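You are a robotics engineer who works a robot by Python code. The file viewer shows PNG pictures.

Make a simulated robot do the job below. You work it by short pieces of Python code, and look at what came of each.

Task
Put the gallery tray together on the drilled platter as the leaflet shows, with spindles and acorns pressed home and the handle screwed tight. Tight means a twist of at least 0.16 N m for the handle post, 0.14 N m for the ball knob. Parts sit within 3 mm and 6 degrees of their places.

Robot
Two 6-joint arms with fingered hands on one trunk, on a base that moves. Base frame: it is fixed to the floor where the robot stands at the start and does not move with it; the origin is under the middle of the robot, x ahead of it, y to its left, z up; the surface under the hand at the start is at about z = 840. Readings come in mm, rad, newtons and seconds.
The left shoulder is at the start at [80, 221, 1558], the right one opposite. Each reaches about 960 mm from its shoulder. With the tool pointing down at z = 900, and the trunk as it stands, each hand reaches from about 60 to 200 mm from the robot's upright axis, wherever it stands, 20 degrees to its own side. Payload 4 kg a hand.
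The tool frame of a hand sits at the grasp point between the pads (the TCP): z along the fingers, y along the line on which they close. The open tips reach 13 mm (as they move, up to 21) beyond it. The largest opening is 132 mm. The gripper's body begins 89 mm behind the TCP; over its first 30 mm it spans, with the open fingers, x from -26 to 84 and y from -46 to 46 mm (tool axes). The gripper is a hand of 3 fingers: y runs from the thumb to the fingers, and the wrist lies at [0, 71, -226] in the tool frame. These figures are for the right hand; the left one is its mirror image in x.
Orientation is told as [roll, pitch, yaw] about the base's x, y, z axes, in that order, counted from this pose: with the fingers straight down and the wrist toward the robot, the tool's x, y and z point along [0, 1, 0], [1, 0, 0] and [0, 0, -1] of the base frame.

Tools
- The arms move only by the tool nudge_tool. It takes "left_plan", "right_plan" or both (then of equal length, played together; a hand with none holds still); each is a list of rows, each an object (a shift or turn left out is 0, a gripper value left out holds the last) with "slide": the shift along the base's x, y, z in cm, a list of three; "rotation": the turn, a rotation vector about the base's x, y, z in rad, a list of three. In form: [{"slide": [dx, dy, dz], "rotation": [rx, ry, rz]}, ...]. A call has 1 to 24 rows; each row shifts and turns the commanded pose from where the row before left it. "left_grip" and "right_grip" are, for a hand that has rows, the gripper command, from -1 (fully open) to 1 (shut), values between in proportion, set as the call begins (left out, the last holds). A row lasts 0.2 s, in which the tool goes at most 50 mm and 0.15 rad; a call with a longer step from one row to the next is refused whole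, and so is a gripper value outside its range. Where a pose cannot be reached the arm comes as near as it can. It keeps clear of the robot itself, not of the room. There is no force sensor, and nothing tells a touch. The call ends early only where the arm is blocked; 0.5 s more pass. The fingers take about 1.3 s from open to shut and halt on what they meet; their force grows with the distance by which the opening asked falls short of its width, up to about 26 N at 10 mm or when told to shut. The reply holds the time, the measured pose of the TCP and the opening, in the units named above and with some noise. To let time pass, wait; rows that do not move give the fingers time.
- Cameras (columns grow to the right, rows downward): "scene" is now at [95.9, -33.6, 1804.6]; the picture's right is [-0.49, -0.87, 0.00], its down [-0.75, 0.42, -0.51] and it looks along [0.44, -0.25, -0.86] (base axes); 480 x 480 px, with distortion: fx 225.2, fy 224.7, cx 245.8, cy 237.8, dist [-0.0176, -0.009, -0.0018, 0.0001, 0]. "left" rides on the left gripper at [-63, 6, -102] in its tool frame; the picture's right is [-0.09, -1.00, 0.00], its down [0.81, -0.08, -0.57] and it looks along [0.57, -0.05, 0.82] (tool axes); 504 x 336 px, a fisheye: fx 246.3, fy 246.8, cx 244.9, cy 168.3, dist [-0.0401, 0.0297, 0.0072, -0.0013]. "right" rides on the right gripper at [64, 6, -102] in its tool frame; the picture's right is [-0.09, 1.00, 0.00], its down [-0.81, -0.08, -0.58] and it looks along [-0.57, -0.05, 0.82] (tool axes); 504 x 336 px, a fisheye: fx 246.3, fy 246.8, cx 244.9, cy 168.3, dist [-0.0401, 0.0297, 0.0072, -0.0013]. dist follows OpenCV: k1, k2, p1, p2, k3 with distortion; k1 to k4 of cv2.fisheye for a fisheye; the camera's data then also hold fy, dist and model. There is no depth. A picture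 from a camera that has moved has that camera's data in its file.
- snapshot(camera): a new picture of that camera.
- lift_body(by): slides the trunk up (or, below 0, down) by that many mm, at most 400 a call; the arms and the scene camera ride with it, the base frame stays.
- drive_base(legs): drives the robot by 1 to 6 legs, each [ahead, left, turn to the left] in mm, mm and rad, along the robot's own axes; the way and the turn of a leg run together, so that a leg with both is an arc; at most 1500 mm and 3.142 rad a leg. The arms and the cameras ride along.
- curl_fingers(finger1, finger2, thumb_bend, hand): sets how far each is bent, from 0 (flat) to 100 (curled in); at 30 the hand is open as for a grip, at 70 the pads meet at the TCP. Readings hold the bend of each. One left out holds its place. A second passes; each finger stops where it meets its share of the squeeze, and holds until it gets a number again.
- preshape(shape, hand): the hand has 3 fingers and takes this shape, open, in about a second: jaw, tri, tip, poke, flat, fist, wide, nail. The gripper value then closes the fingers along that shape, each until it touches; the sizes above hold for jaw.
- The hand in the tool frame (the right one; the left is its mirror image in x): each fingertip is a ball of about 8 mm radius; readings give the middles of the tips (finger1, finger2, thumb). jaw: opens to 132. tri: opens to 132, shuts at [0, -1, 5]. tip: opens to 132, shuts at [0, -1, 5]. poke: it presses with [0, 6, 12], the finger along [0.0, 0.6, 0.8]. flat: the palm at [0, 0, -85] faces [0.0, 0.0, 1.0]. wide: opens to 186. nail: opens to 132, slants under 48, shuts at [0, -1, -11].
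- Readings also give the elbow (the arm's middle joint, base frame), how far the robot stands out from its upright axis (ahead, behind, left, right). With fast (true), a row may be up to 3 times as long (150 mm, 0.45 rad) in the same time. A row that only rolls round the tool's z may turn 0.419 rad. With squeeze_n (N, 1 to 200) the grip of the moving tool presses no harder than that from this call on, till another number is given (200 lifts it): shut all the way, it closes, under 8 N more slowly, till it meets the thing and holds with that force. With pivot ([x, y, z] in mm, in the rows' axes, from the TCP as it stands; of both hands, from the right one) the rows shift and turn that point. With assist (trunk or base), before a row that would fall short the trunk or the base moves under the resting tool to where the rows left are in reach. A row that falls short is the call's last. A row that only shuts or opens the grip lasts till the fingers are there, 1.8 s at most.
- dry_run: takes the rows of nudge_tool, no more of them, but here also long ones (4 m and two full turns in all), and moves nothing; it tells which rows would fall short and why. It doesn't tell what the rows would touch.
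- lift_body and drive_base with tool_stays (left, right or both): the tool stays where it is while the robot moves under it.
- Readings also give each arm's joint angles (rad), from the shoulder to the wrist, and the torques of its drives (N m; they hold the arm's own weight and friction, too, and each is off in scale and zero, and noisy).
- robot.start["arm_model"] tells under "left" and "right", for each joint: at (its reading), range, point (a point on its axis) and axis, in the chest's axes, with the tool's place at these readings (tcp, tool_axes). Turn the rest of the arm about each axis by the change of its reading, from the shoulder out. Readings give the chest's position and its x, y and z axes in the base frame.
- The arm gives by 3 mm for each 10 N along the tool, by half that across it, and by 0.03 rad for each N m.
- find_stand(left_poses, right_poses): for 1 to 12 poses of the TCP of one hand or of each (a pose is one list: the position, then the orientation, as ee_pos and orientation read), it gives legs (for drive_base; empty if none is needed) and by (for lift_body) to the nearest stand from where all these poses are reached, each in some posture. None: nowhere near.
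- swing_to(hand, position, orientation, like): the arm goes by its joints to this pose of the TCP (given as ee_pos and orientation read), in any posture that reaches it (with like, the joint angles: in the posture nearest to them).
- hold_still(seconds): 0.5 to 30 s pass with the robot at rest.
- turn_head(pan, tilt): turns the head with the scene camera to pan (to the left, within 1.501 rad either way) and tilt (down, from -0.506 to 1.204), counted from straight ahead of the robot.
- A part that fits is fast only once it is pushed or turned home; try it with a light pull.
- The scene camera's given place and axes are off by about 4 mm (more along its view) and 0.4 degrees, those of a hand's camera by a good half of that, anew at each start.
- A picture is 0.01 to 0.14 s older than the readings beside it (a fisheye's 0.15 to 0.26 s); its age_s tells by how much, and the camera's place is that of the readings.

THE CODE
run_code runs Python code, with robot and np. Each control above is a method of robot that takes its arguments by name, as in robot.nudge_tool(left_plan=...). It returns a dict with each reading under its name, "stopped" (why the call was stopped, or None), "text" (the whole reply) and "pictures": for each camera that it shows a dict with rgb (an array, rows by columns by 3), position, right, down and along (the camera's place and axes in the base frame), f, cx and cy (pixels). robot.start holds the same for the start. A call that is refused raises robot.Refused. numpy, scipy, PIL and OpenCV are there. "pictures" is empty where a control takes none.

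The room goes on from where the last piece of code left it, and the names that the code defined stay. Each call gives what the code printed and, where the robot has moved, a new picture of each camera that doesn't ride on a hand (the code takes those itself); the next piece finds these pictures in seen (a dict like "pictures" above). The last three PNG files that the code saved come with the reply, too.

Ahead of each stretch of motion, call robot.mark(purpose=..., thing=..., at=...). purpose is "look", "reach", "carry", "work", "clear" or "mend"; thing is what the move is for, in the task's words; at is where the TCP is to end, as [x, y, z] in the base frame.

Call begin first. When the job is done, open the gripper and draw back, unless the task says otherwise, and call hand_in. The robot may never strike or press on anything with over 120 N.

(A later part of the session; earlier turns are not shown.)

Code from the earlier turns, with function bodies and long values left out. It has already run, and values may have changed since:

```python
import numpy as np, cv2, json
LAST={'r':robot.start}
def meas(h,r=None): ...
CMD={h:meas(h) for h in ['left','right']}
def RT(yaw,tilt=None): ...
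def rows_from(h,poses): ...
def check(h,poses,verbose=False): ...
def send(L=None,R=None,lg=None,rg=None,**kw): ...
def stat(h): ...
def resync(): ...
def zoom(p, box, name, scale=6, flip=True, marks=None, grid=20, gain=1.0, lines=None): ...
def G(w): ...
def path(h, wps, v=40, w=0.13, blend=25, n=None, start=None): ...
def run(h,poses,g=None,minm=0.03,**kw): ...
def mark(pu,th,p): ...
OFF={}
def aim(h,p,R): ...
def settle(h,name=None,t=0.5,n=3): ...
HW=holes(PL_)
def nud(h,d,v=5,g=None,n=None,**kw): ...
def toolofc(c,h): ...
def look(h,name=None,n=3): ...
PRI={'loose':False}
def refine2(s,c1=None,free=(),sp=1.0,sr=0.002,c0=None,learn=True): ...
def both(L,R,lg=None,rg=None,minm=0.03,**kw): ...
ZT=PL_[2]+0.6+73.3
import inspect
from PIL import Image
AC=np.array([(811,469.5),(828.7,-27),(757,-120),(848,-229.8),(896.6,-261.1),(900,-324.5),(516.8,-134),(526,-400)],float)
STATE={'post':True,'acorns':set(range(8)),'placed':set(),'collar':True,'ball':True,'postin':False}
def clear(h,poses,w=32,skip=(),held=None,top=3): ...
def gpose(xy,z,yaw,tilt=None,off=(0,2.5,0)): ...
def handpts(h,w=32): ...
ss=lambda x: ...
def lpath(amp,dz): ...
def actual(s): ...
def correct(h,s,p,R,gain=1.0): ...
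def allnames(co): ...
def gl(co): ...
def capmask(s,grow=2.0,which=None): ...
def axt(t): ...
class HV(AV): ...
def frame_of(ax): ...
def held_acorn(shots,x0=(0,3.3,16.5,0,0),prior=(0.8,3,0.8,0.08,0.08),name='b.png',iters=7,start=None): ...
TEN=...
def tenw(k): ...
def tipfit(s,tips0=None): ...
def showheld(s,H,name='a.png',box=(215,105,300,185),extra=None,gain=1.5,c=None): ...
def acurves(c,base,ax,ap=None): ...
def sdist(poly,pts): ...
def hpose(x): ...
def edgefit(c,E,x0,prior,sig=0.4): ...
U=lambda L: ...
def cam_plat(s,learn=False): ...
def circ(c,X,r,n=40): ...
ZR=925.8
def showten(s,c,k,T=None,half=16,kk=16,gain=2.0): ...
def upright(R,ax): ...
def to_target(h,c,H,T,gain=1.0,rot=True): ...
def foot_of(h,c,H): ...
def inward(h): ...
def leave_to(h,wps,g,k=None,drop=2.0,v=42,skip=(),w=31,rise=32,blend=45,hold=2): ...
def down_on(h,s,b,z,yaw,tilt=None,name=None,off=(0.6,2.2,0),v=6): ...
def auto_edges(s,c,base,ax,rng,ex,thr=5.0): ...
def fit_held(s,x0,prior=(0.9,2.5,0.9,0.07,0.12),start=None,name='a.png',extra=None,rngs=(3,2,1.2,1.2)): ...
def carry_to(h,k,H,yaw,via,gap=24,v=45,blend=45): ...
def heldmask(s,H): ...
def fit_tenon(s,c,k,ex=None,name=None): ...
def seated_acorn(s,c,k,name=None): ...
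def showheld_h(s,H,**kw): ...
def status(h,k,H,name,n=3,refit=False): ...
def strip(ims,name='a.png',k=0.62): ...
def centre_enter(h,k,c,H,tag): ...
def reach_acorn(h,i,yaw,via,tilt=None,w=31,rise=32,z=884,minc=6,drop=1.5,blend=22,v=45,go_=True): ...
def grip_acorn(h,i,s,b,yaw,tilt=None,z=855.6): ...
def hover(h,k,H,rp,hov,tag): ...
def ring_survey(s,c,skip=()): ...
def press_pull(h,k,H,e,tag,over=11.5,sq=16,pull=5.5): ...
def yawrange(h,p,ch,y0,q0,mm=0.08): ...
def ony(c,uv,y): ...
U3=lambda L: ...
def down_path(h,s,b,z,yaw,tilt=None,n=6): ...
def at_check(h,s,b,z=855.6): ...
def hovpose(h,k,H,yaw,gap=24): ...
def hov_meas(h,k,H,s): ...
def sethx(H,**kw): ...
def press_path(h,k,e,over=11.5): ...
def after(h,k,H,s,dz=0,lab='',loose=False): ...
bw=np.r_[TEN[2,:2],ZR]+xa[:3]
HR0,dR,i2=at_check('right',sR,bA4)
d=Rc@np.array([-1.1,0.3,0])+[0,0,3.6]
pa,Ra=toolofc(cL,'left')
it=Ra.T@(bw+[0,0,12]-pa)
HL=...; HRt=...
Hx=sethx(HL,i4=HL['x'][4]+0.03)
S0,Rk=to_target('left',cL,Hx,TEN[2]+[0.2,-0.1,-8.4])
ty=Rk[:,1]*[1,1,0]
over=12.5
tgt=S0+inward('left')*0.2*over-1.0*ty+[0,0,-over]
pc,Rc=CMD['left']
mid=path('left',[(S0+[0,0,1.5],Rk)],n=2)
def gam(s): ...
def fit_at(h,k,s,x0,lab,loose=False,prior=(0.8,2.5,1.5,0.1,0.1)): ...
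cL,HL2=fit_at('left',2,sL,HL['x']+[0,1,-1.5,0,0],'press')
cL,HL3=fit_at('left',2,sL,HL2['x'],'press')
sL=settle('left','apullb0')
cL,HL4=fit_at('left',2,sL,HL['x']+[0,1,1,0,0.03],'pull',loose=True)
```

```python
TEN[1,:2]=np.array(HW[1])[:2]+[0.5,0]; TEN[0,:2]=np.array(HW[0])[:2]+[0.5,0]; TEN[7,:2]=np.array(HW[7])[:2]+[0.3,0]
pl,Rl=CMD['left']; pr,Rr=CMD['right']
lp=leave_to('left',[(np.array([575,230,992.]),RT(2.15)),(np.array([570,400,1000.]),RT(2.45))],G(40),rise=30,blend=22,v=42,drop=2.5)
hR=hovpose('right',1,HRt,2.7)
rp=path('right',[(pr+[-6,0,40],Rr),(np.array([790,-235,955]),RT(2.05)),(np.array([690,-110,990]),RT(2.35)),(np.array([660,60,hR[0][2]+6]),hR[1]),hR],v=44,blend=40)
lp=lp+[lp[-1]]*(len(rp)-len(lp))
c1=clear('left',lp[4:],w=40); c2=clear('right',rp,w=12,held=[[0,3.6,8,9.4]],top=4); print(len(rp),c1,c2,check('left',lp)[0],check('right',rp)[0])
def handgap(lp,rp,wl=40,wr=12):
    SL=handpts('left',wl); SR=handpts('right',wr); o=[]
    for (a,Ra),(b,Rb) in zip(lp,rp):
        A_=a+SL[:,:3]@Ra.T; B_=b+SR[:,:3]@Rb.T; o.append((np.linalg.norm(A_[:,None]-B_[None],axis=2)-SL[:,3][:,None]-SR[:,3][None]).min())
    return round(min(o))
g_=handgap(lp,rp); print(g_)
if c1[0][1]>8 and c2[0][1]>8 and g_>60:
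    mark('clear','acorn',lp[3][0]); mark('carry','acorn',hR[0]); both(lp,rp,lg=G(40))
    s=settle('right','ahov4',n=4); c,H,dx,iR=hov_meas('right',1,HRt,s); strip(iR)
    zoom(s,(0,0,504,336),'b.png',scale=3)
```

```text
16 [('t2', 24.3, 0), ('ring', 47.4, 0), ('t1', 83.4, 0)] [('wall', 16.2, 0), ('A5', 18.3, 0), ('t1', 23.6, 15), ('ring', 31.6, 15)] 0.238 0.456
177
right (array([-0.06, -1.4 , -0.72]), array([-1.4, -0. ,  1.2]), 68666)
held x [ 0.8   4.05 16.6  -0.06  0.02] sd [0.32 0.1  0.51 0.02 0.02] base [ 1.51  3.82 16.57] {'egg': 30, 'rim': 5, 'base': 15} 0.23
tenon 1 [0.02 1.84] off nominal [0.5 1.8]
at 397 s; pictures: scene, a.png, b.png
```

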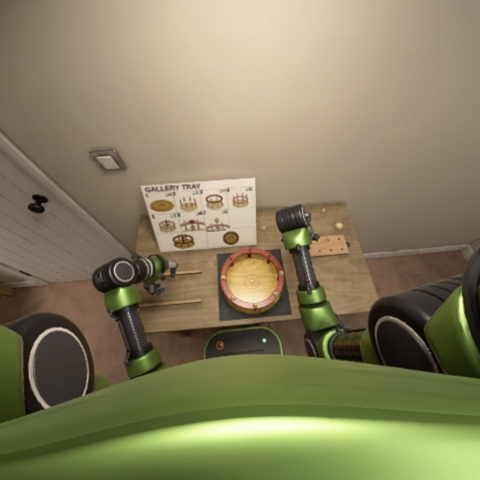

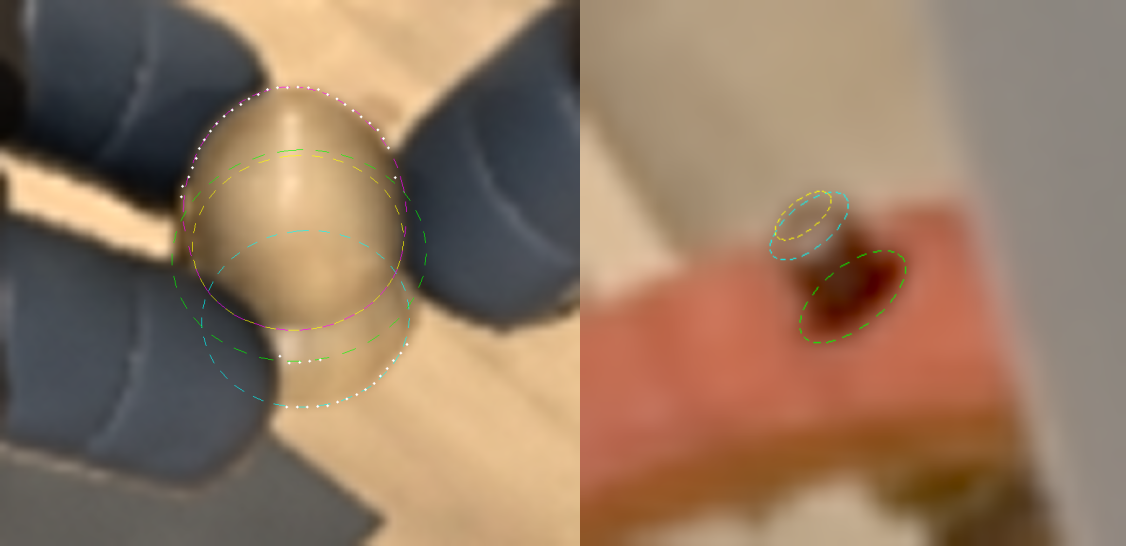

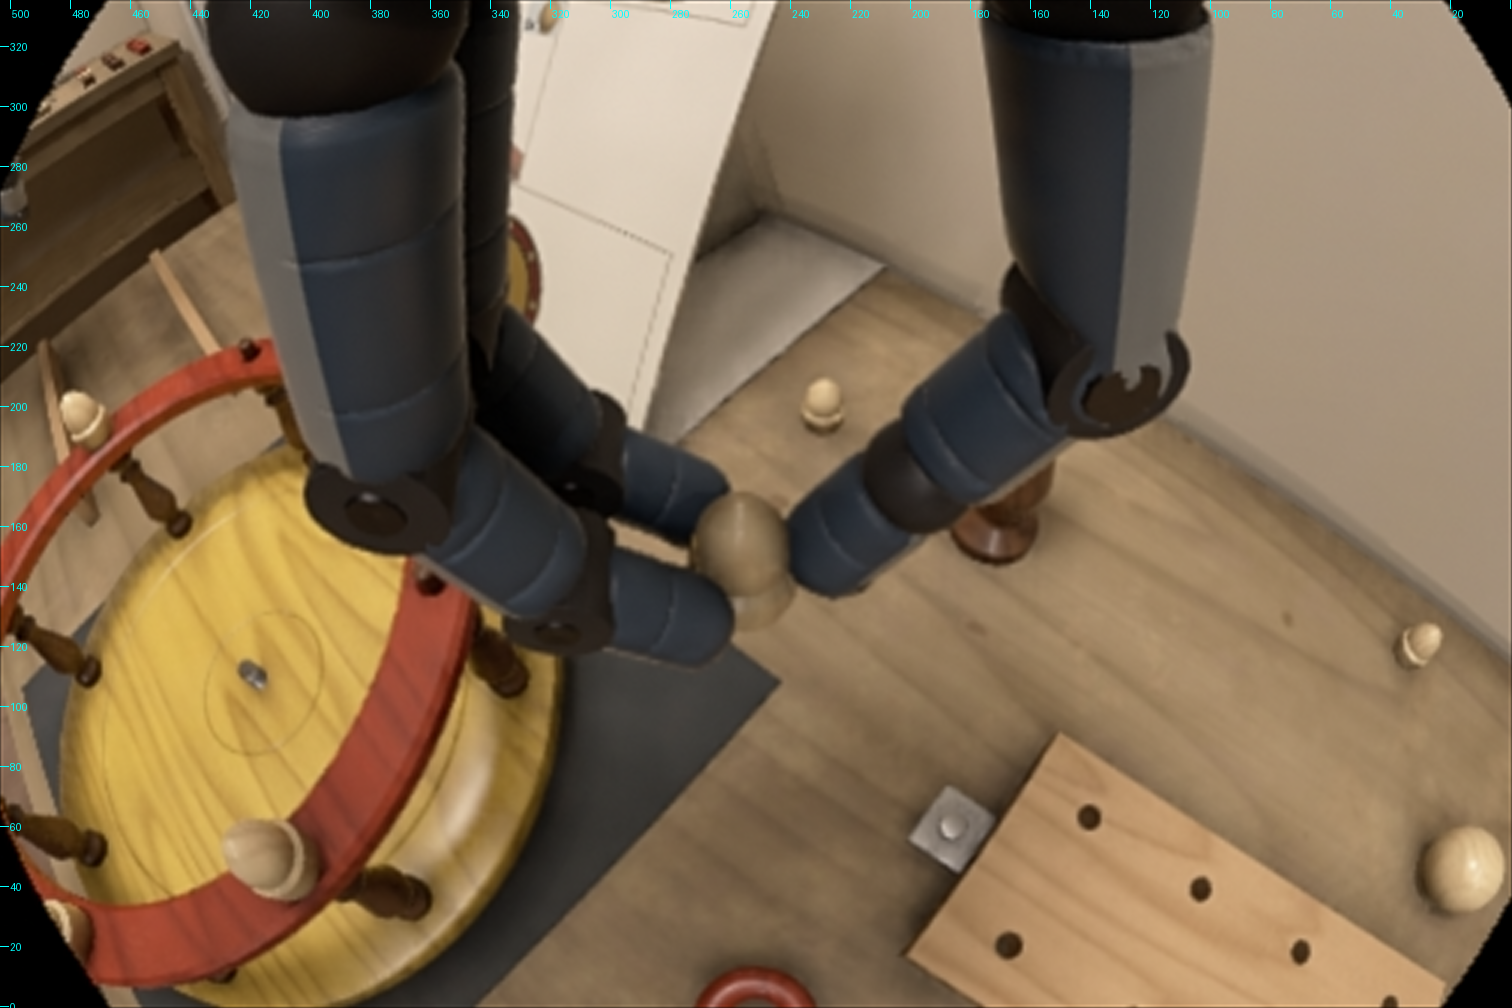

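```python
stat('right'); stat('left'); print(CMD['right'][0],CMD['left'][0]); print(len(lp),len(rp))
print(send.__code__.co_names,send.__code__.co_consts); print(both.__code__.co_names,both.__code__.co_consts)
print(LAST.keys()); print(LAST['r']['text'][:1500])
for p_,R_ in lp: print(np.round(p_),end=' ')
```

```text
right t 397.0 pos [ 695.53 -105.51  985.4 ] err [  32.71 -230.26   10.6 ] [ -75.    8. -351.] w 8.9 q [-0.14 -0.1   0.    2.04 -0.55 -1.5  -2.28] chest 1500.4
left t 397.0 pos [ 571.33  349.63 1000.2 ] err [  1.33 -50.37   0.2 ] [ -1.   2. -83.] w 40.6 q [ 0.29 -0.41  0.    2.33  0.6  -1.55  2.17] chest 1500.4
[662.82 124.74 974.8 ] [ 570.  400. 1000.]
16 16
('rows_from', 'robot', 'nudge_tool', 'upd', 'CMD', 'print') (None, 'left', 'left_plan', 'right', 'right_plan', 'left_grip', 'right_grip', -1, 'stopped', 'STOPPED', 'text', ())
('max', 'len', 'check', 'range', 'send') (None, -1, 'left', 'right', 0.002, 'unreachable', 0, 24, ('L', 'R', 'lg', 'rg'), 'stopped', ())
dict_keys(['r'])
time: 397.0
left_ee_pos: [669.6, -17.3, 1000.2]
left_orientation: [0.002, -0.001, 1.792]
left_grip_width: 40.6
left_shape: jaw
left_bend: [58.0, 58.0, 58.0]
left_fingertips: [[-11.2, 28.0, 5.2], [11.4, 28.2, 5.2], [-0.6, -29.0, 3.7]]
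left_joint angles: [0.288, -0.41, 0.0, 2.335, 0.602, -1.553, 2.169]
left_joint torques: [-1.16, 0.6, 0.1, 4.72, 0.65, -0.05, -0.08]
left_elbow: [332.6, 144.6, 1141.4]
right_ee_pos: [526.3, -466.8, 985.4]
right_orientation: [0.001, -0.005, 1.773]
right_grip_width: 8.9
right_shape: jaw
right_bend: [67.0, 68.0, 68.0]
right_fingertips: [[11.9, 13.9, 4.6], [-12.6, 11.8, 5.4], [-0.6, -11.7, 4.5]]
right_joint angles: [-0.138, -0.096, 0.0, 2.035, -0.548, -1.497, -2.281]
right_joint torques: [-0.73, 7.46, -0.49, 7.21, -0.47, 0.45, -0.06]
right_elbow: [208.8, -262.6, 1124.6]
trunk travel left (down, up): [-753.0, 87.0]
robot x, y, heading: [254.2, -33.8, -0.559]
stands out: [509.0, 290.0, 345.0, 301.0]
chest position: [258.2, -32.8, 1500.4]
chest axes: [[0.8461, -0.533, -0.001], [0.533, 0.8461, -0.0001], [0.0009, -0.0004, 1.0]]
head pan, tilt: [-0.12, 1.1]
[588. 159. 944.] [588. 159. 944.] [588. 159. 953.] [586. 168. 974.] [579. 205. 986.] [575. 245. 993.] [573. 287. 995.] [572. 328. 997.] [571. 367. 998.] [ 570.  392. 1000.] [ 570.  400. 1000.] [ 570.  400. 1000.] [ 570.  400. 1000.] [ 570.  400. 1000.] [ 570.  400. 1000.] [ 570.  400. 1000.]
at 397 s; pictures: none, as the robot has not moved
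```

```python
print([np.round(p_).tolist() for p_,R_ in rp[6:11]])
resync()
rows=rows_from('left',[(CMD['left'][0]+[0,25,0],CMD['left'][1]),(CMD['left'][0]+[0,50,0],CMD['left'][1])]); 
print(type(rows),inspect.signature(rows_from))
d_=robot.dry_run(left_plan=rows); print(d_['text'][:700])
_send0=send
def send(L=None,R=None,lg=None,rg=None,**kw):
    r=_send0(L=L,R=R,lg=lg,rg=rg,**kw); r=r or LAST['r']
    first=r['text'].split('time:')[0].strip()
    if first: print('REPLY:',first[:400])
    for h,Pn in (('left',L),('right',R)):
        if Pn:
            e=np.linalg.norm(meas(h)[0]-CMD[h][0])
            if e>24: print('FELL SHORT',h,round(e),r['text'][-300:]); resync(); raise RuntimeError('fell short')
    return r
```

```text
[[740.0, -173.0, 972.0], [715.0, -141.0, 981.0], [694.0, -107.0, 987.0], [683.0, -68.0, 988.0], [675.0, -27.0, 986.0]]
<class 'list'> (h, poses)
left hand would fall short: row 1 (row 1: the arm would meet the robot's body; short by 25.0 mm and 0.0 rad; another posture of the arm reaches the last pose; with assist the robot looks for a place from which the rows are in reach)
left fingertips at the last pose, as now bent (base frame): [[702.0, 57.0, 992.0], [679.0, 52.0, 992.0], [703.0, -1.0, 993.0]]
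at 397 s; pictures: scene
```

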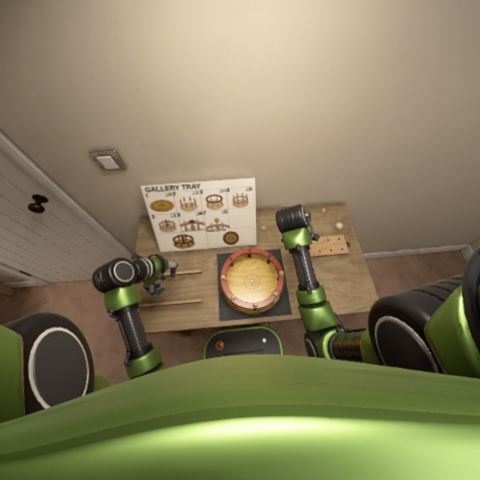

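```python
def dry(h,poses):
    rows=rows_from(h,poses); out=[]
    if len(rows)>24:
        rows=rows_from(h,poses[1::2]+([poses[-1]] if len(poses)%2 else []))[:24]
    t=robot.dry_run(**{h+'_plan':rows})['text']; ok='short' not in t.split('\n')[0] or 'no row' in t.split('\n')[0]
    if not ok: print('DRY',t[:300])
    return ok
TEN[1,1]-=1.2; HRt=H
hR=hovpose('right',1,HRt,2.7)
rp=path('right',[(np.array([666,50,hR[0][2]+8]),RT(2.62)),hR],v=44,blend=40)
c2=clear('right',rp,w=12,held=[[0,3.6,8,9.4]],top=4); print(len(rp),c2,handgap([CMD['left']]*len(rp),rp)); print(robot.dry_run(right_plan=rows_from('right',rp))['text'][:200])
if c2[0][1]>8 and dry('right',rp):
    mark('carry','acorn',hR[0]); run('right',rp)
    s=settle('right','ahov4',n=4); stat('right'); c,H,dx,iR=hov_meas('right',1,HRt,s); strip(iR)
    zoom(s,(0,0,504,336),'b.png',scale=3)
```

```text
14 [('t1', 17.5, 6), ('ring', 25.5, 6), ('t0', 27.8, 4), ('t2', 31.4, 7)] -45
right hand would fall short: row 12, 13, 14 (row 12: the arm would meet the other arm; short by 29.0 mm and 0.035 rad; the last pose is in reach with the trunk moved by -100.0 mm; with assist the robo
DRY right hand would fall short: row 12, 13, 14 (row 12: the arm would meet the other arm; short by 29.0 mm and 0.035 rad; the last pose is in reach with the trunk moved by -100.0 mm; with assist the robot looks for a place from which the rows are in reach)
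right fingertips at the last pose, as now bent
at 397 s; pictures: scene
```

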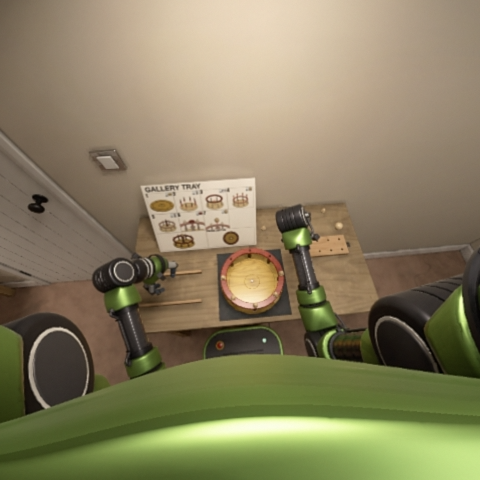

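```python
print(OFF,hR[0])
OFF['right']=(np.array([0.,0.,-0.8]),np.zeros(3)); OFF['left']=(np.array([0.,0.,0.5]),np.zeros(3))
hR=hovpose('right',1,HRt,2.7)
rp=path('right',[(np.array([666,50,hR[0][2]+8]),RT(2.62)),hR],v=44,blend=40)
c2=clear('right',rp,w=12,held=[[0,3.6,8,9.4]],top=4); g_=handgap([CMD['left']]*len(rp),rp); print(hR[0],len(rp),c2,g_); print(robot.dry_run(right_plan=rows_from('right',rp))['text'][:120])
```

```text
{'right': (array([  34.23, -230.95,   11.53]), array([-0.07,  0.01, -0.35])), 'left': (array([ 0.37, -1.17, -0.45]), array([-0.,  0., -0.]))} [628.44 357.48 962.77]
[662.68 126.52 975.1 ] 8 [('t1', 23.8, 7), ('ring', 31.8, 7), ('t7', 36.4, 2), ('t0', 36.5, 4)] 123
every row is in reach
right fingertips at the last pose, as now bent (base frame): [[608.0, -249.0, 971.0], [629.0, -237
at 397 s; pictures: scene
```

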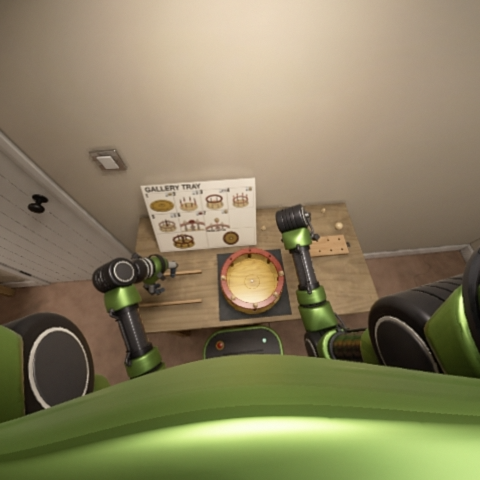

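```python
def dry(h,poses):
    k=int(np.ceil(len(poses)/24)); P_=poses[k-1::k]
    if (len(poses))%k: P_=P_+[poses[-1]]
    t=robot.dry_run(**{h+'_plan':rows_from(h,P_[:24])})['text']; ok=t.startswith('every row')
    if not ok: print('DRY',t[:300])
    return ok
mark('carry','acorn',hR[0]); run('right',rp)
s=settle('right','ahov4',n=4); stat('right'); c,H,dx,iR=hov_meas('right',1,HRt,s); strip(iR)
zoom(s,(0,0,504,336),'b.png',scale=3)
```

```text
right t 399.6 pos [662.12 130.1  976.1 ] err [-0.56  3.58  1.  ] [ 0. -5.  4.] w 9.0 q [-0.72  0.01  0.    1.9  -0.6  -1.55 -2.04] chest 1501.6
right (array([-0.85, -0.81, -0.46]), array([-0.9,  0.3,  1.4]), 25629)
held x [ 0.53  3.98 17.07 -0.07  0.02] sd [0.3  0.09 0.51 0.02 0.02] base [ 1.32  3.71 17.04] {'egg': 29, 'rim': 16, 'base': 14} 0.24
tenon 1 [0.03 0.31] off nominal [0.5 0.9]
at 400 s; pictures: scene, a.png, b.png
```

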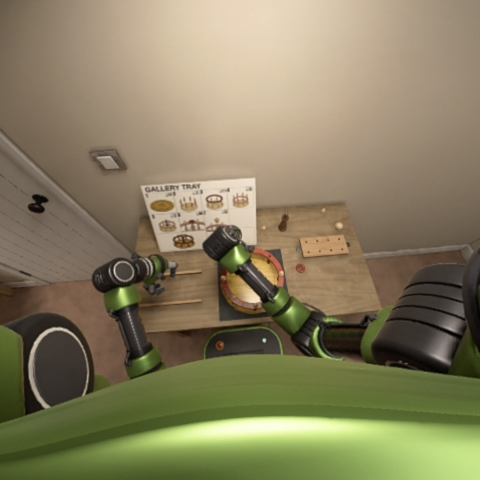

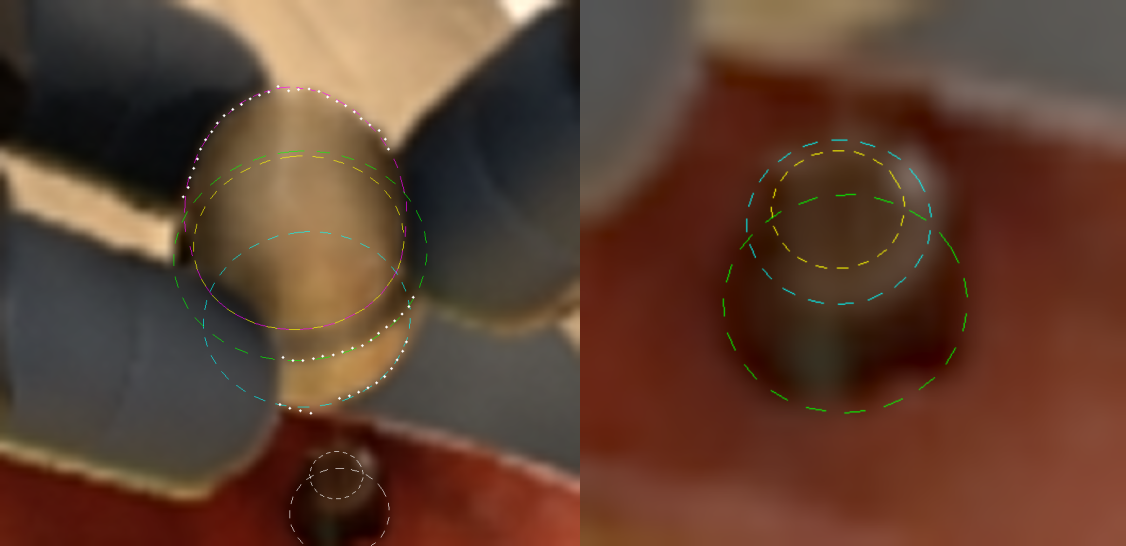

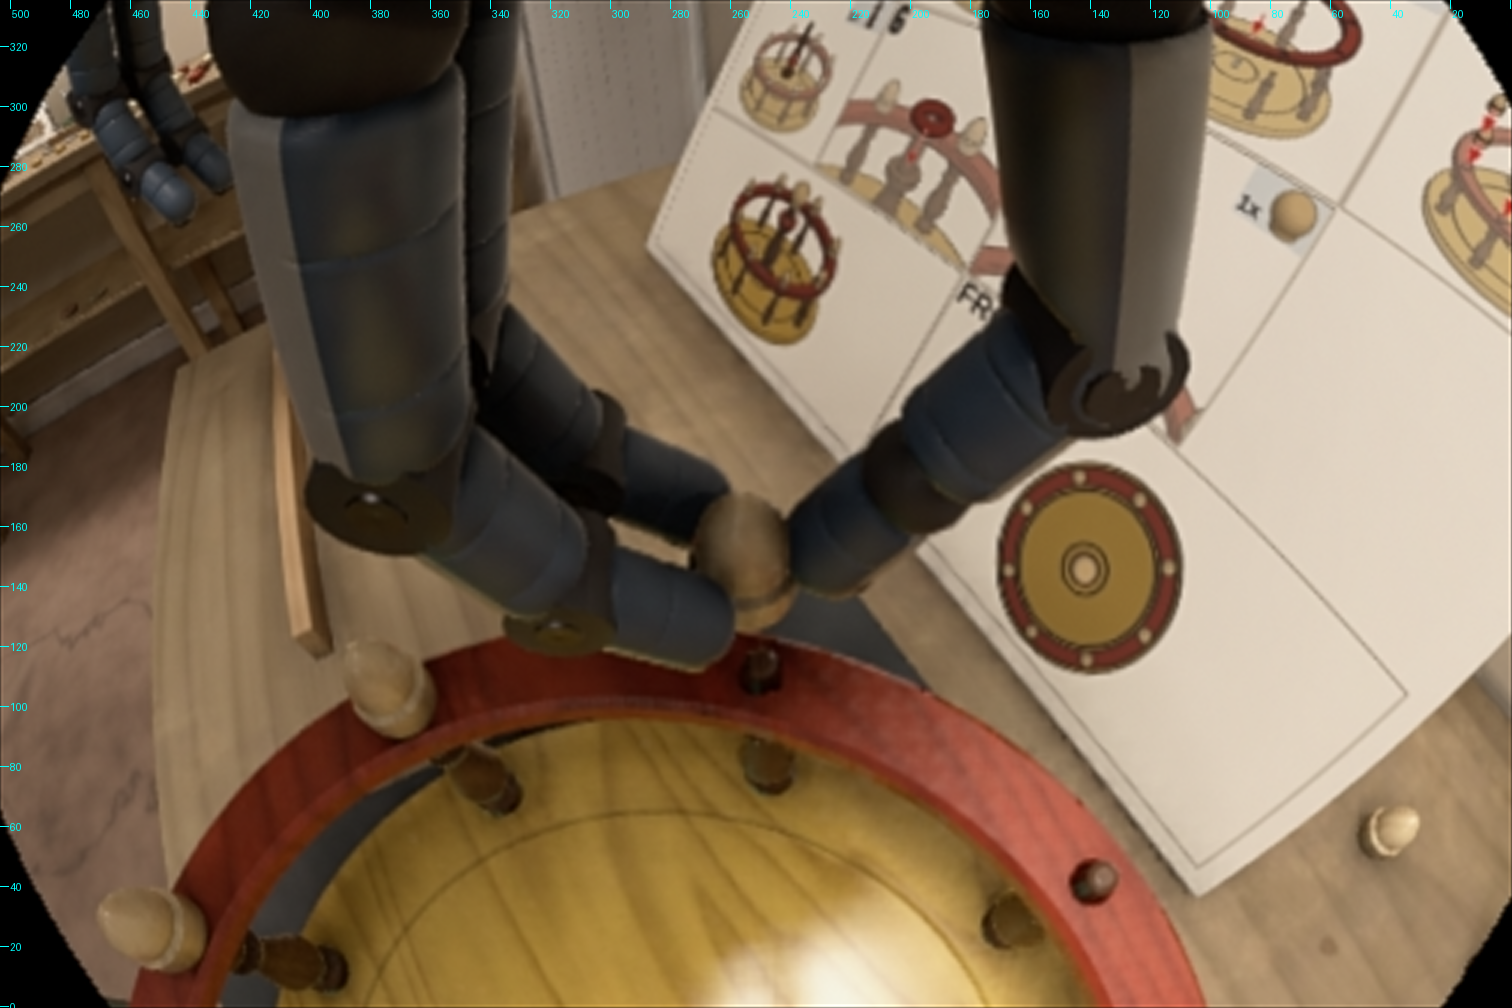

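```python
def press_pull(h,k,c,H,tag,over=13.0,pull=6.5):
    Hx=sethx(H,i4=H['x'][4]+0.04); Hx['base']=H['base']
    f_,a_=foot_of(h,c,H); off=f_[:2]-np.array(HW[k])[:2]; cor=-0.7*off
    if np.linalg.norm(cor)>1.8: cor*=1.8/np.linalg.norm(cor)
    S0,Rk=to_target(h,c,Hx,np.r_[f_[:2]+cor,ZT-8.4])
    ty=Rk[:,1]*[1,1,0]; tgt=S0+inward(h)*0.22*over-1.0*ty+[0,0,-over]
    mark('work','acorn',S0)
    run(h,path(h,[(S0+[0,0,0.5],Rk)],n=2)+[(S0+(tgt-S0)*t,Rk) for t in (0.2,0.45,0.72,1.0)],g=1,squeeze_n=16)
    s=settle(h,'apb'+tag); c,H2=fit_at(h,k,s,H['x']+[0,1.3,-2,0,0.03],'press')
    nud(h,S0+[0,0,pull]-CMD[h][0],v=4.5)
    s=settle(h,'apull'+tag); c,H3=fit_at(h,k,s,H['x']+[0,1,2.0,0,0.04],'pull',loose=True)
    strip([H['im'],H2['im'],H3['im']],'b.png'); return s,c,H3
s,c,H,e,ok=centre_enter('right',1,c,H,'4')
if ok: s,c,H3=press_pull('right',1,c,H,'4')
```

```text
held x [ 0.44  3.96 17.25 -0.06  0.02] sd [0.23 0.09 0.39 0.01 0.02] base [ 1.2   3.7  17.22] {'egg': 30, 'rim': 12, 'base': 16} 0.21
acen4 foot-tenon [-0.98 -1.76  2.54] ax [-0. -0.] err [-0.7  3.1 -0.3] tq [-0.4  9.6  7.2] w 9.0 [-1.3 -1.6 -0.5] [-1.5  0.7  1.2]
held x [ 0.38  4.03 17.37 -0.06  0.02] sd [0.23 0.09 0.38 0.01 0.02] base [ 1.14  3.73 17.34] {'egg': 31, 'rim': 14, 'base': 16} 0.25
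acenb4 foot-tenon [-0.73 -0.24  1.83] ax [-0.01 -0.  ] err [0.4 1.4 0.1] tq [-0.6  8.8  7.8] w 9.0 [-1.  -0.6  0.4] [-0.6  0.5  1.5]
held x [ 0.4   3.99 17.45 -0.08  0.01] sd [0.23 0.09 0.38 0.01 0.02] base [ 1.37  3.84 17.41] {'egg': 31, 'rim': 11, 'base': 16} 0.29
ain4 foot-tenon [ 0.19 -0.14 -5.34] ax [0.01 0.01] err [-0.7  1.5  0.7] tq [-0.2  8.9  7.4] w 9.0 [-0.9 -1.7  0.4] [-1.3  0.5  1.7]
entered True
held x [ 0.41  5.78 14.98 -0.08  0.09] sd [0.37 0.08 0.59 0.02 0.02] base [ 1.41  4.74 14.89] {'egg': 35, 'rim': 10, 'base': 17} 0.36
press foot-tenon [ 0.4 -1.4 -7.1] ax [-0.04  0.01] zerr 12.6 tq [-1.3 -2.2 -3.1] hand z 15.5 platter [-1.1 -0.4  1.7] [[11.9, 13.4, 4.9], [-12.9, 12.4, 3.6], [-0.1, -9.3, 1.5]]
held x [ 1.49  6.35 20.19 -0.1   0.1 ] sd [0.43 0.1  0.77 0.02 0.02] base [ 2.67  5.15 20.08] {'egg': 26, 'rim': 10, 'base': 18} 0.32
pull foot-tenon [-1.4 -1.2 -6.4] ax [-0.04  0.04] zerr 0.4 tq [ 0.4 10.7  9.3] hand z 21.5 platter [-3.8 -1.   2.6] [[12.0, 13.9, 4.4], [-12.5, 10.5, 4.1], [-0.1, -8.2, 2.5]]
at 408 s; pictures: scene, a.png, b.png
```

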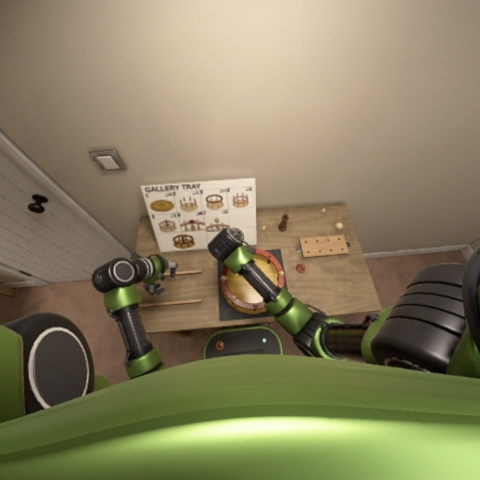

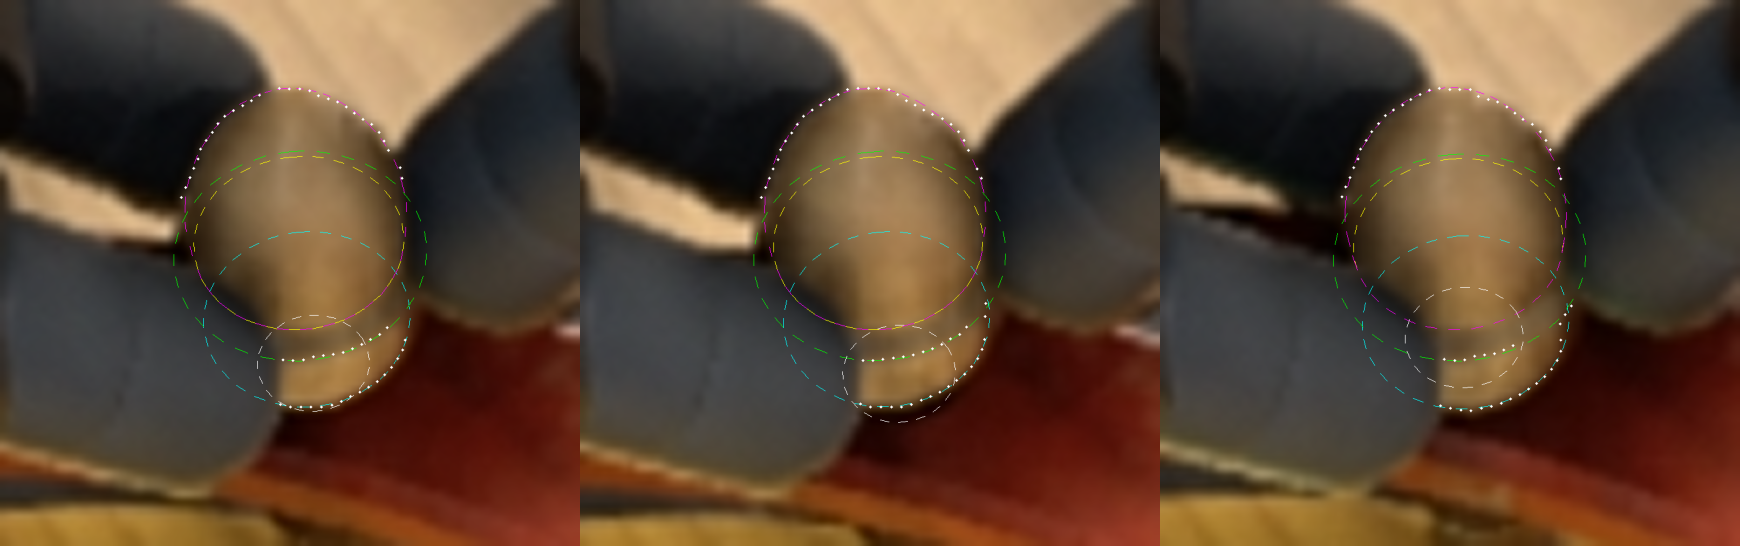

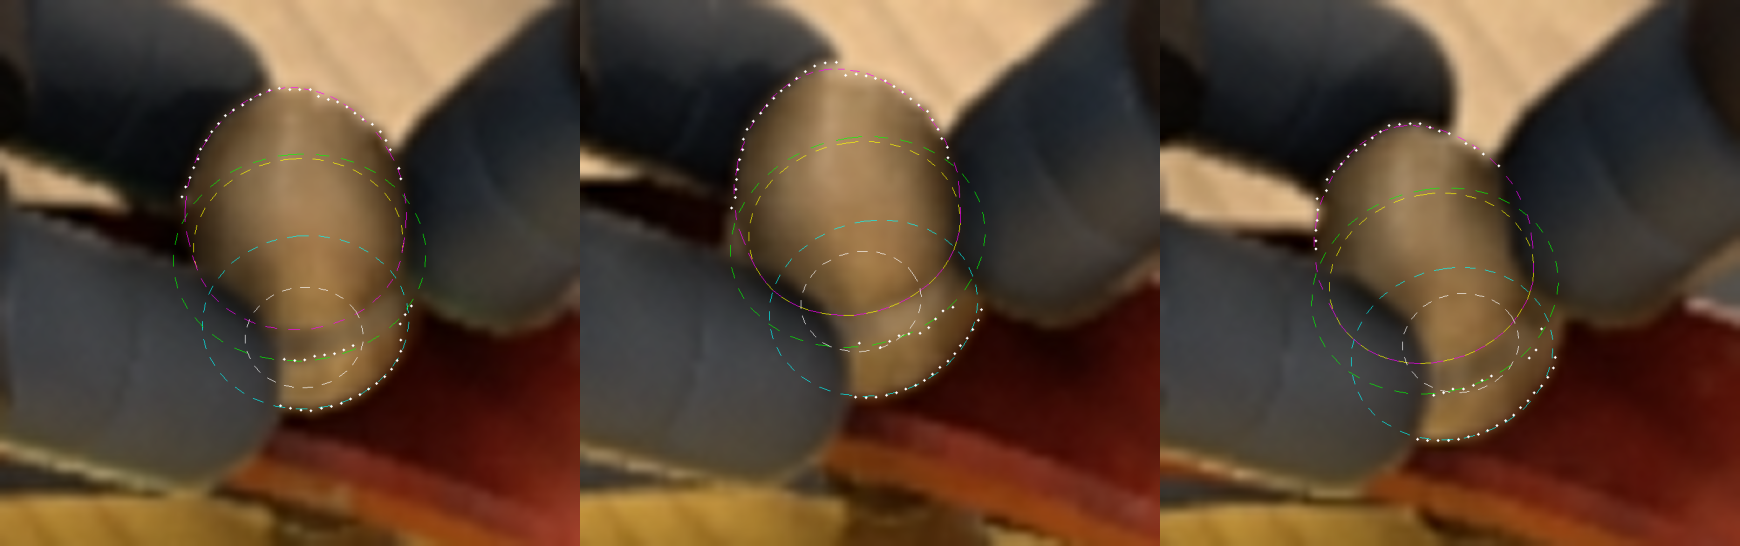

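```python
STATE['placed'].add(1)
T5=[0,-0.08,0]; p,R=CMD['right']
def via5(pre): return [(np.array([p[0]+8,p[1]-55,990]),RT(2.6)),(np.array([700,-130,990]),RT(2.25)),(np.array([850,-305,945]),RT(1.9,T5)),(pre[0]+[-6,0,28],pre[1])]
pre=aim('right',*gpose(AC[5],884,1.87,T5,off=(0.4,3.2,0)))
rp=leave_to('right',via5(pre)+[pre],G(30),rise=30,blend=22,v=45,drop=3)
if dry('right',rp): s,b=reach_acorn('right',5,1.87,via5,tilt=T5,w=30,rise=30,drop=3)
```

```text
18 0.4 [('A5', 9.4, 13), ('wall', 13.2, 13), ('t1', 30.8, 0), ('t0', 42.1, 0)] [ 0. -0.  9.] [  1.6 -11.3  31.2]
right t 413.8 pos [ 903.55 -325.57  883.9 ] err [0.07 2.23 0.28] [ 1. -8.  7.] w 30.4 q [ 0.28  0.58  0.    0.81 -0.67 -1.   -1.86] chest 1500.9
acorn at [ 902.1 -324.8  839.5] 0.72
at 414 s; pictures: scene, a.png
```

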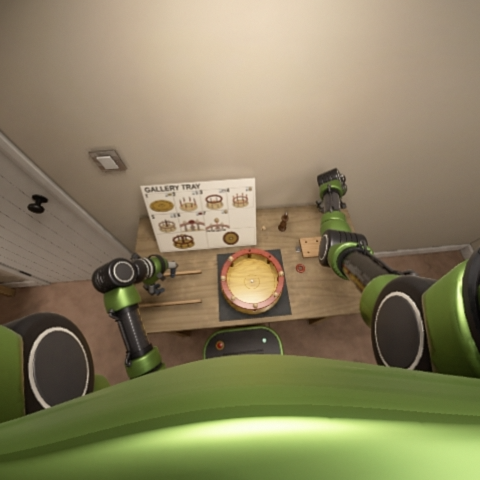

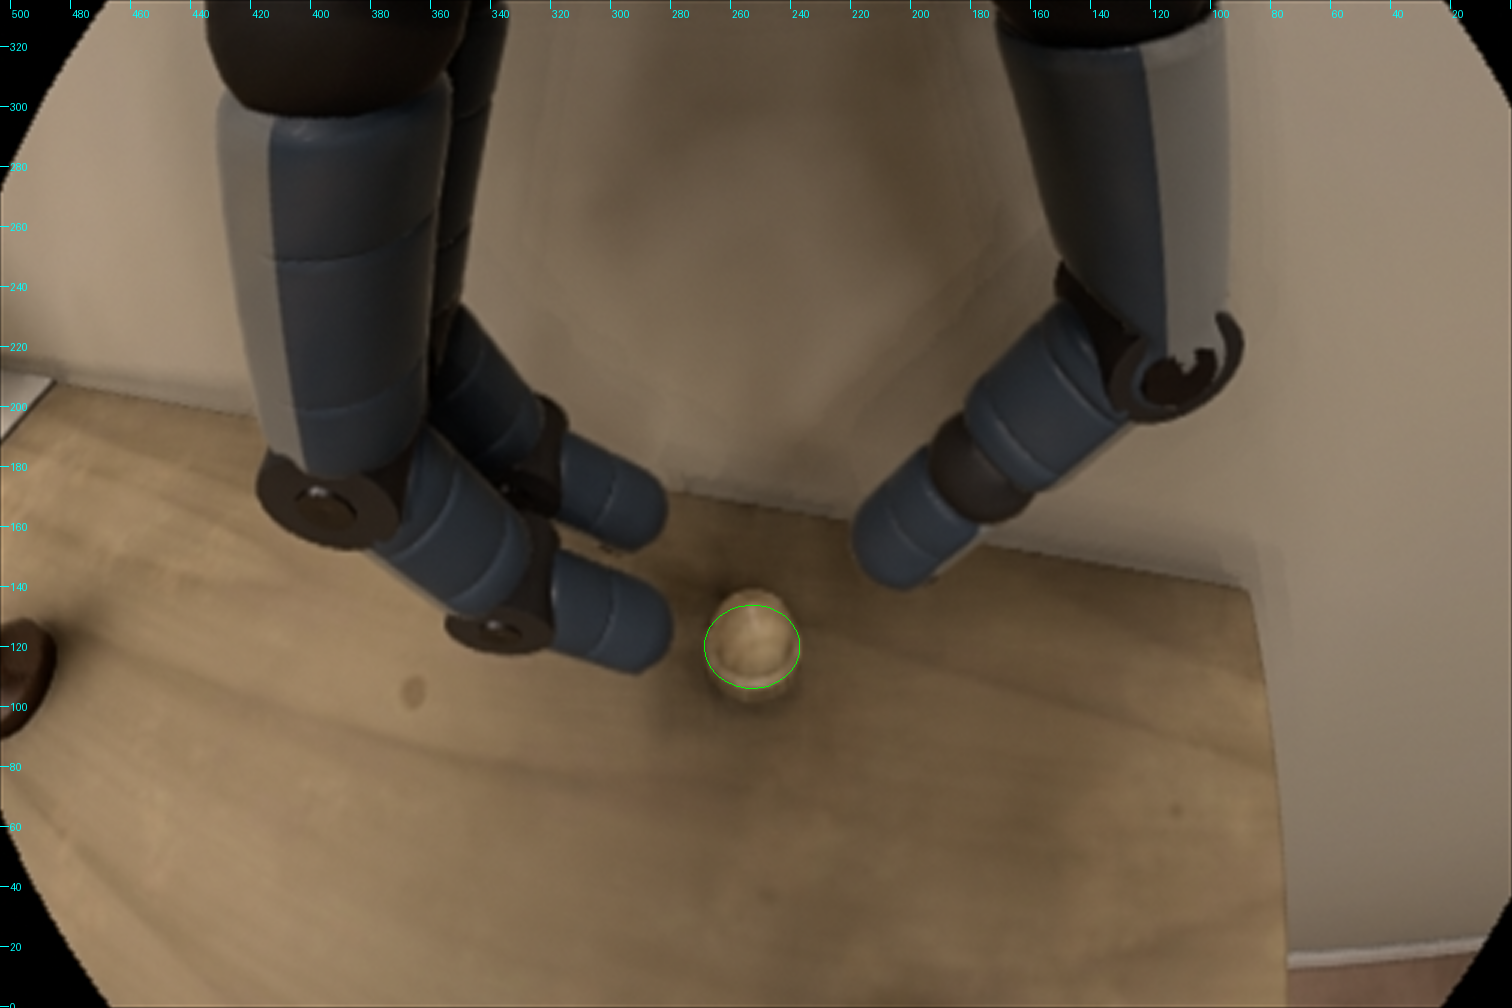

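```python
s,H,good=grip_acorn('right',5,s,b,1.87,T5); Image.open('a.png').save('c.png')
if good:
    pr,Rr=CMD['right']; hR=hovpose('right',0,H,2.55)
    rp=path('right',[(pr+[-6,0,40],Rr),(np.array([800,-270,950]),RT(1.95)),(np.array([700,-110,987]),RT(2.3)),hR],v=44,blend=40)
    c2=clear('right',rp,w=12,held=[[0,3.6,8,9.4]],top=4); print(len(rp),c2)
    if c2[0][1]>8 and dry('right',rp):
        mark('carry','acorn',hR[0]); run('right',rp)
        s=settle('right','ahov5',n=4); stat('right'); c,H,dx,iR=hov_meas('right',0,H,s); strip(iR)
        zoom(s,(0,0,504,336),'b.png',scale=3)
```

```text
acorn [ 901.6 -325.2  839.5] 0.65 in tool at h12 [0.51 4.29 5.33] z 856.9 856.8
w 8.6 [[12.1, 10.5, 4.7], [-11.7, 10.6, 5.3], [1.2, -12.6, 3.9]]
held x [ 0.01  2.7  16.7  -0.06  0.04] sd [0.37 0.11 0.61 0.02 0.02] base [ 0.74  2.19 16.66] {'egg': 31, 'rim': 13, 'base': 13} 0.29
good True
15 [('wall', 15.2, 0), ('t0', 21.8, 14), ('ring', 29.8, 14), ('t7', 36.0, 11)]
right t 422.9 pos [690.52  48.77 974.6 ] err [-2.12 -0.28  1.57] [  3. -12.   4.] w 7.4 q [-0.5  -0.03  0.    1.94 -0.55 -1.53 -2.1 ] chest 1501.7
right (array([-0.6 , -1.25, -1.18]), array([-1. , -0. ,  2.5]), 47634)
held x [-0.67  2.5  18.31 -0.07  0.06] sd [0.41 0.1  0.67 0.02 0.02] base [ 0.17  1.78 18.26] {'egg': 32, 'rim': 13, 'base': 12} 0.23
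tenon 0 [-0.97  0.41] off nominal [-0.5  0.4]
at 423 s; pictures: scene, c.png, a.png, b.png
```

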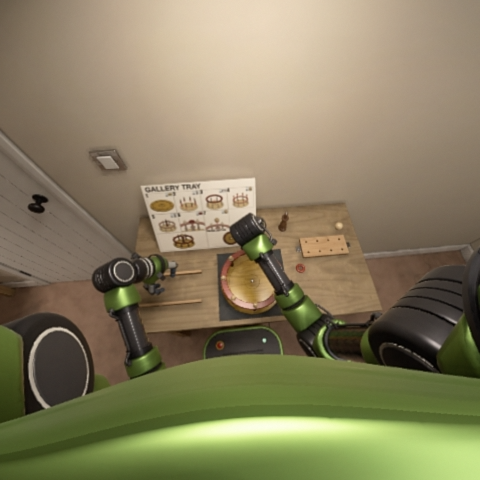

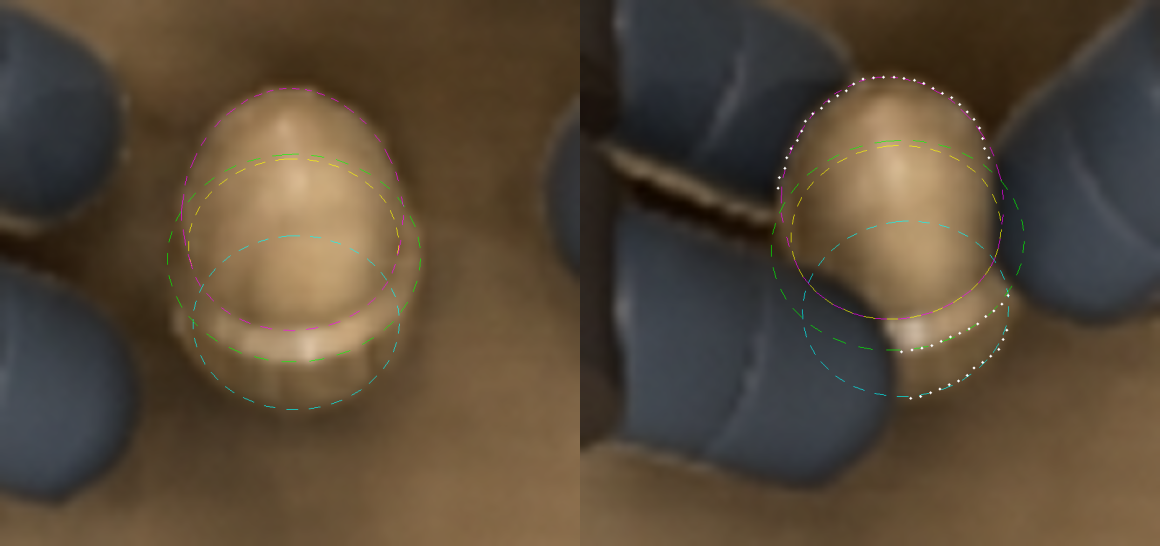

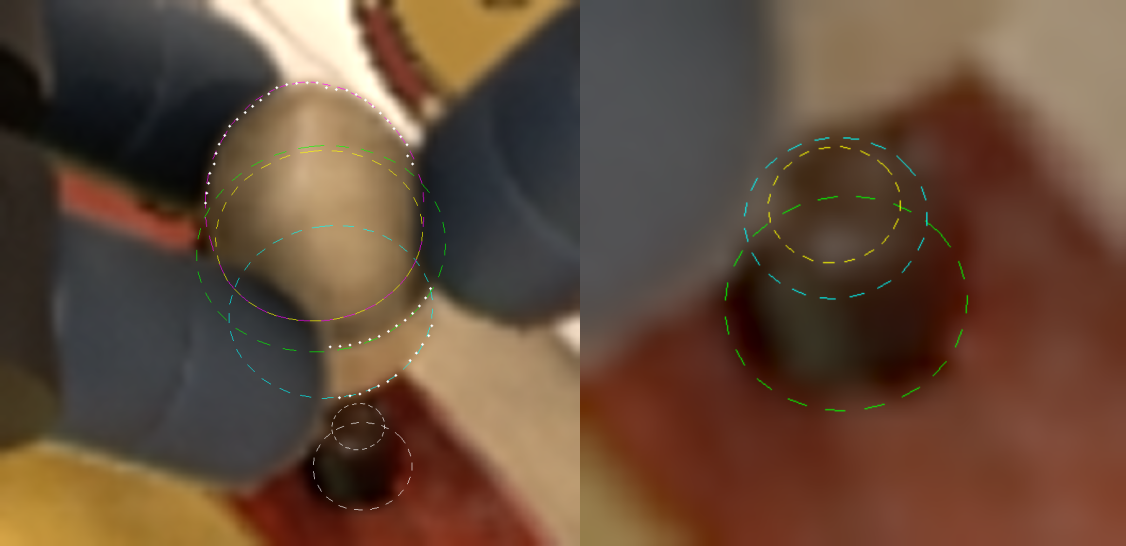

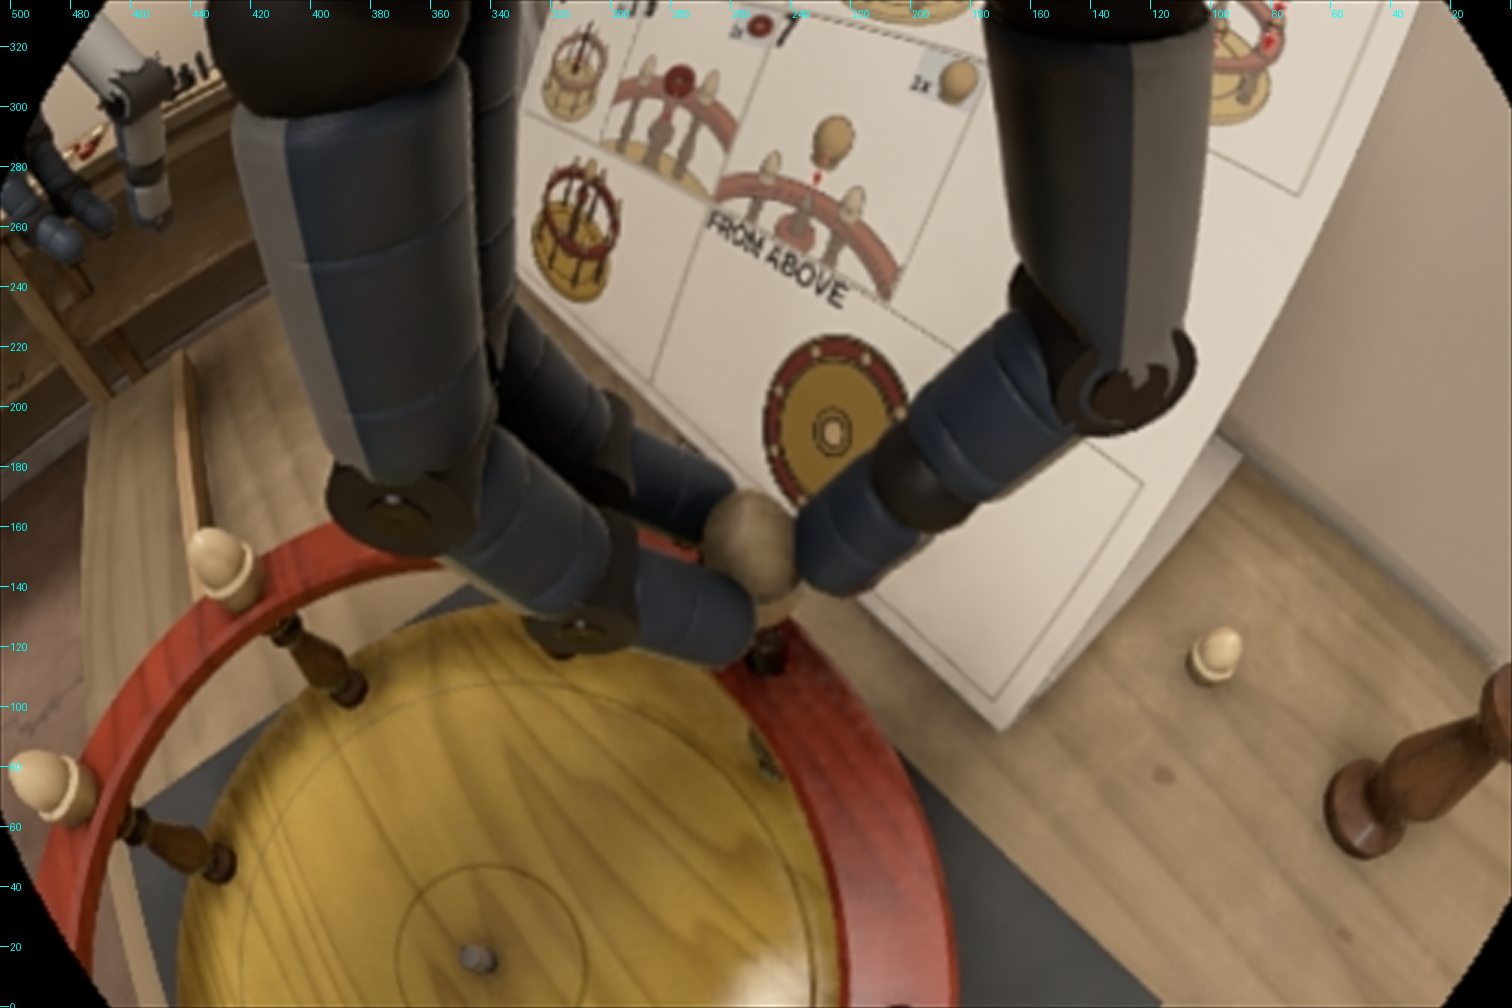

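```python
H=sethx(H,i0=-0.35,i2=17.7)
s,c,H,e,ok=centre_enter('right',0,c,H,'5')
if ok: s,c,H3=press_pull('right',0,c,H,'5')
```

```text
held x [-0.48  2.22 17.55 -0.09  0.02] sd [0.25 0.12 0.4  0.02 0.02] base [ 0.59  2.01 17.5 ] {'egg': 28, 'rim': 12, 'base': 12} 0.35
acen5 foot-tenon [1.51 0.23 2.32] ax [ 0.04 -0.  ] err [0.3 0.2 2.6] tq [-0.2  8.3  7.3] w 7.4 [ 0.  -1.1 -0.2] [-0.4  0.   1.9]
held x [-0.25  2.53 17.68 -0.07  0.05] sd [0.28 0.1  0.42 0.02 0.02] base [ 0.55  1.92 17.64] {'egg': 25, 'rim': 4, 'base': 13} 0.41
ain5 foot-tenon [ 0.41 -0.16 -5.19] ax [ 0. -0.] err [0.7 0.6 1.3] tq [-0.7  8.   6.9] w 7.4 [-0.5 -0.3 -0.8] [-0.1 -0.1  2.3]
entered True
held x [-1.02  4.19 15.9  -0.05  0.15] sd [0.42 0.11 0.67 0.02 0.02] base [-0.47  2.43 15.76] {'egg': 33, 'rim': 9, 'base': 11} 0.35
press foot-tenon [ 1.3 -0.4 -7. ] ax [-0.06  0.01] zerr 13.6 tq [-0.8 -4.  -3.6] hand z 16.3 platter [0.5 0.3 2.4] [[11.8, 8.2, 4.1], [-11.9, 12.1, 4.0], [-0.1, -10.5, 2.5]]
held x [-0.71  4.4  19.17 -0.05  0.13] sd [0.51 0.11 0.82 0.03 0.02] base [-0.12  2.86 19.06] {'egg': 28, 'rim': 6, 'base': 11} 0.43
pull foot-tenon [ 0.7 -0.8 -6.5] ax [-0.03  0.01] zerr -1.0 tq [-0.5 11.3  9.4] hand z 20.1 platter [-1.1  6.2 -7.1] [[11.8, 8.2, 4.1], [-12.2, 12.3, 5.9], [0.3, -9.6, 1.5]]
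at 431 s; pictures: scene, a.png, b.png
```

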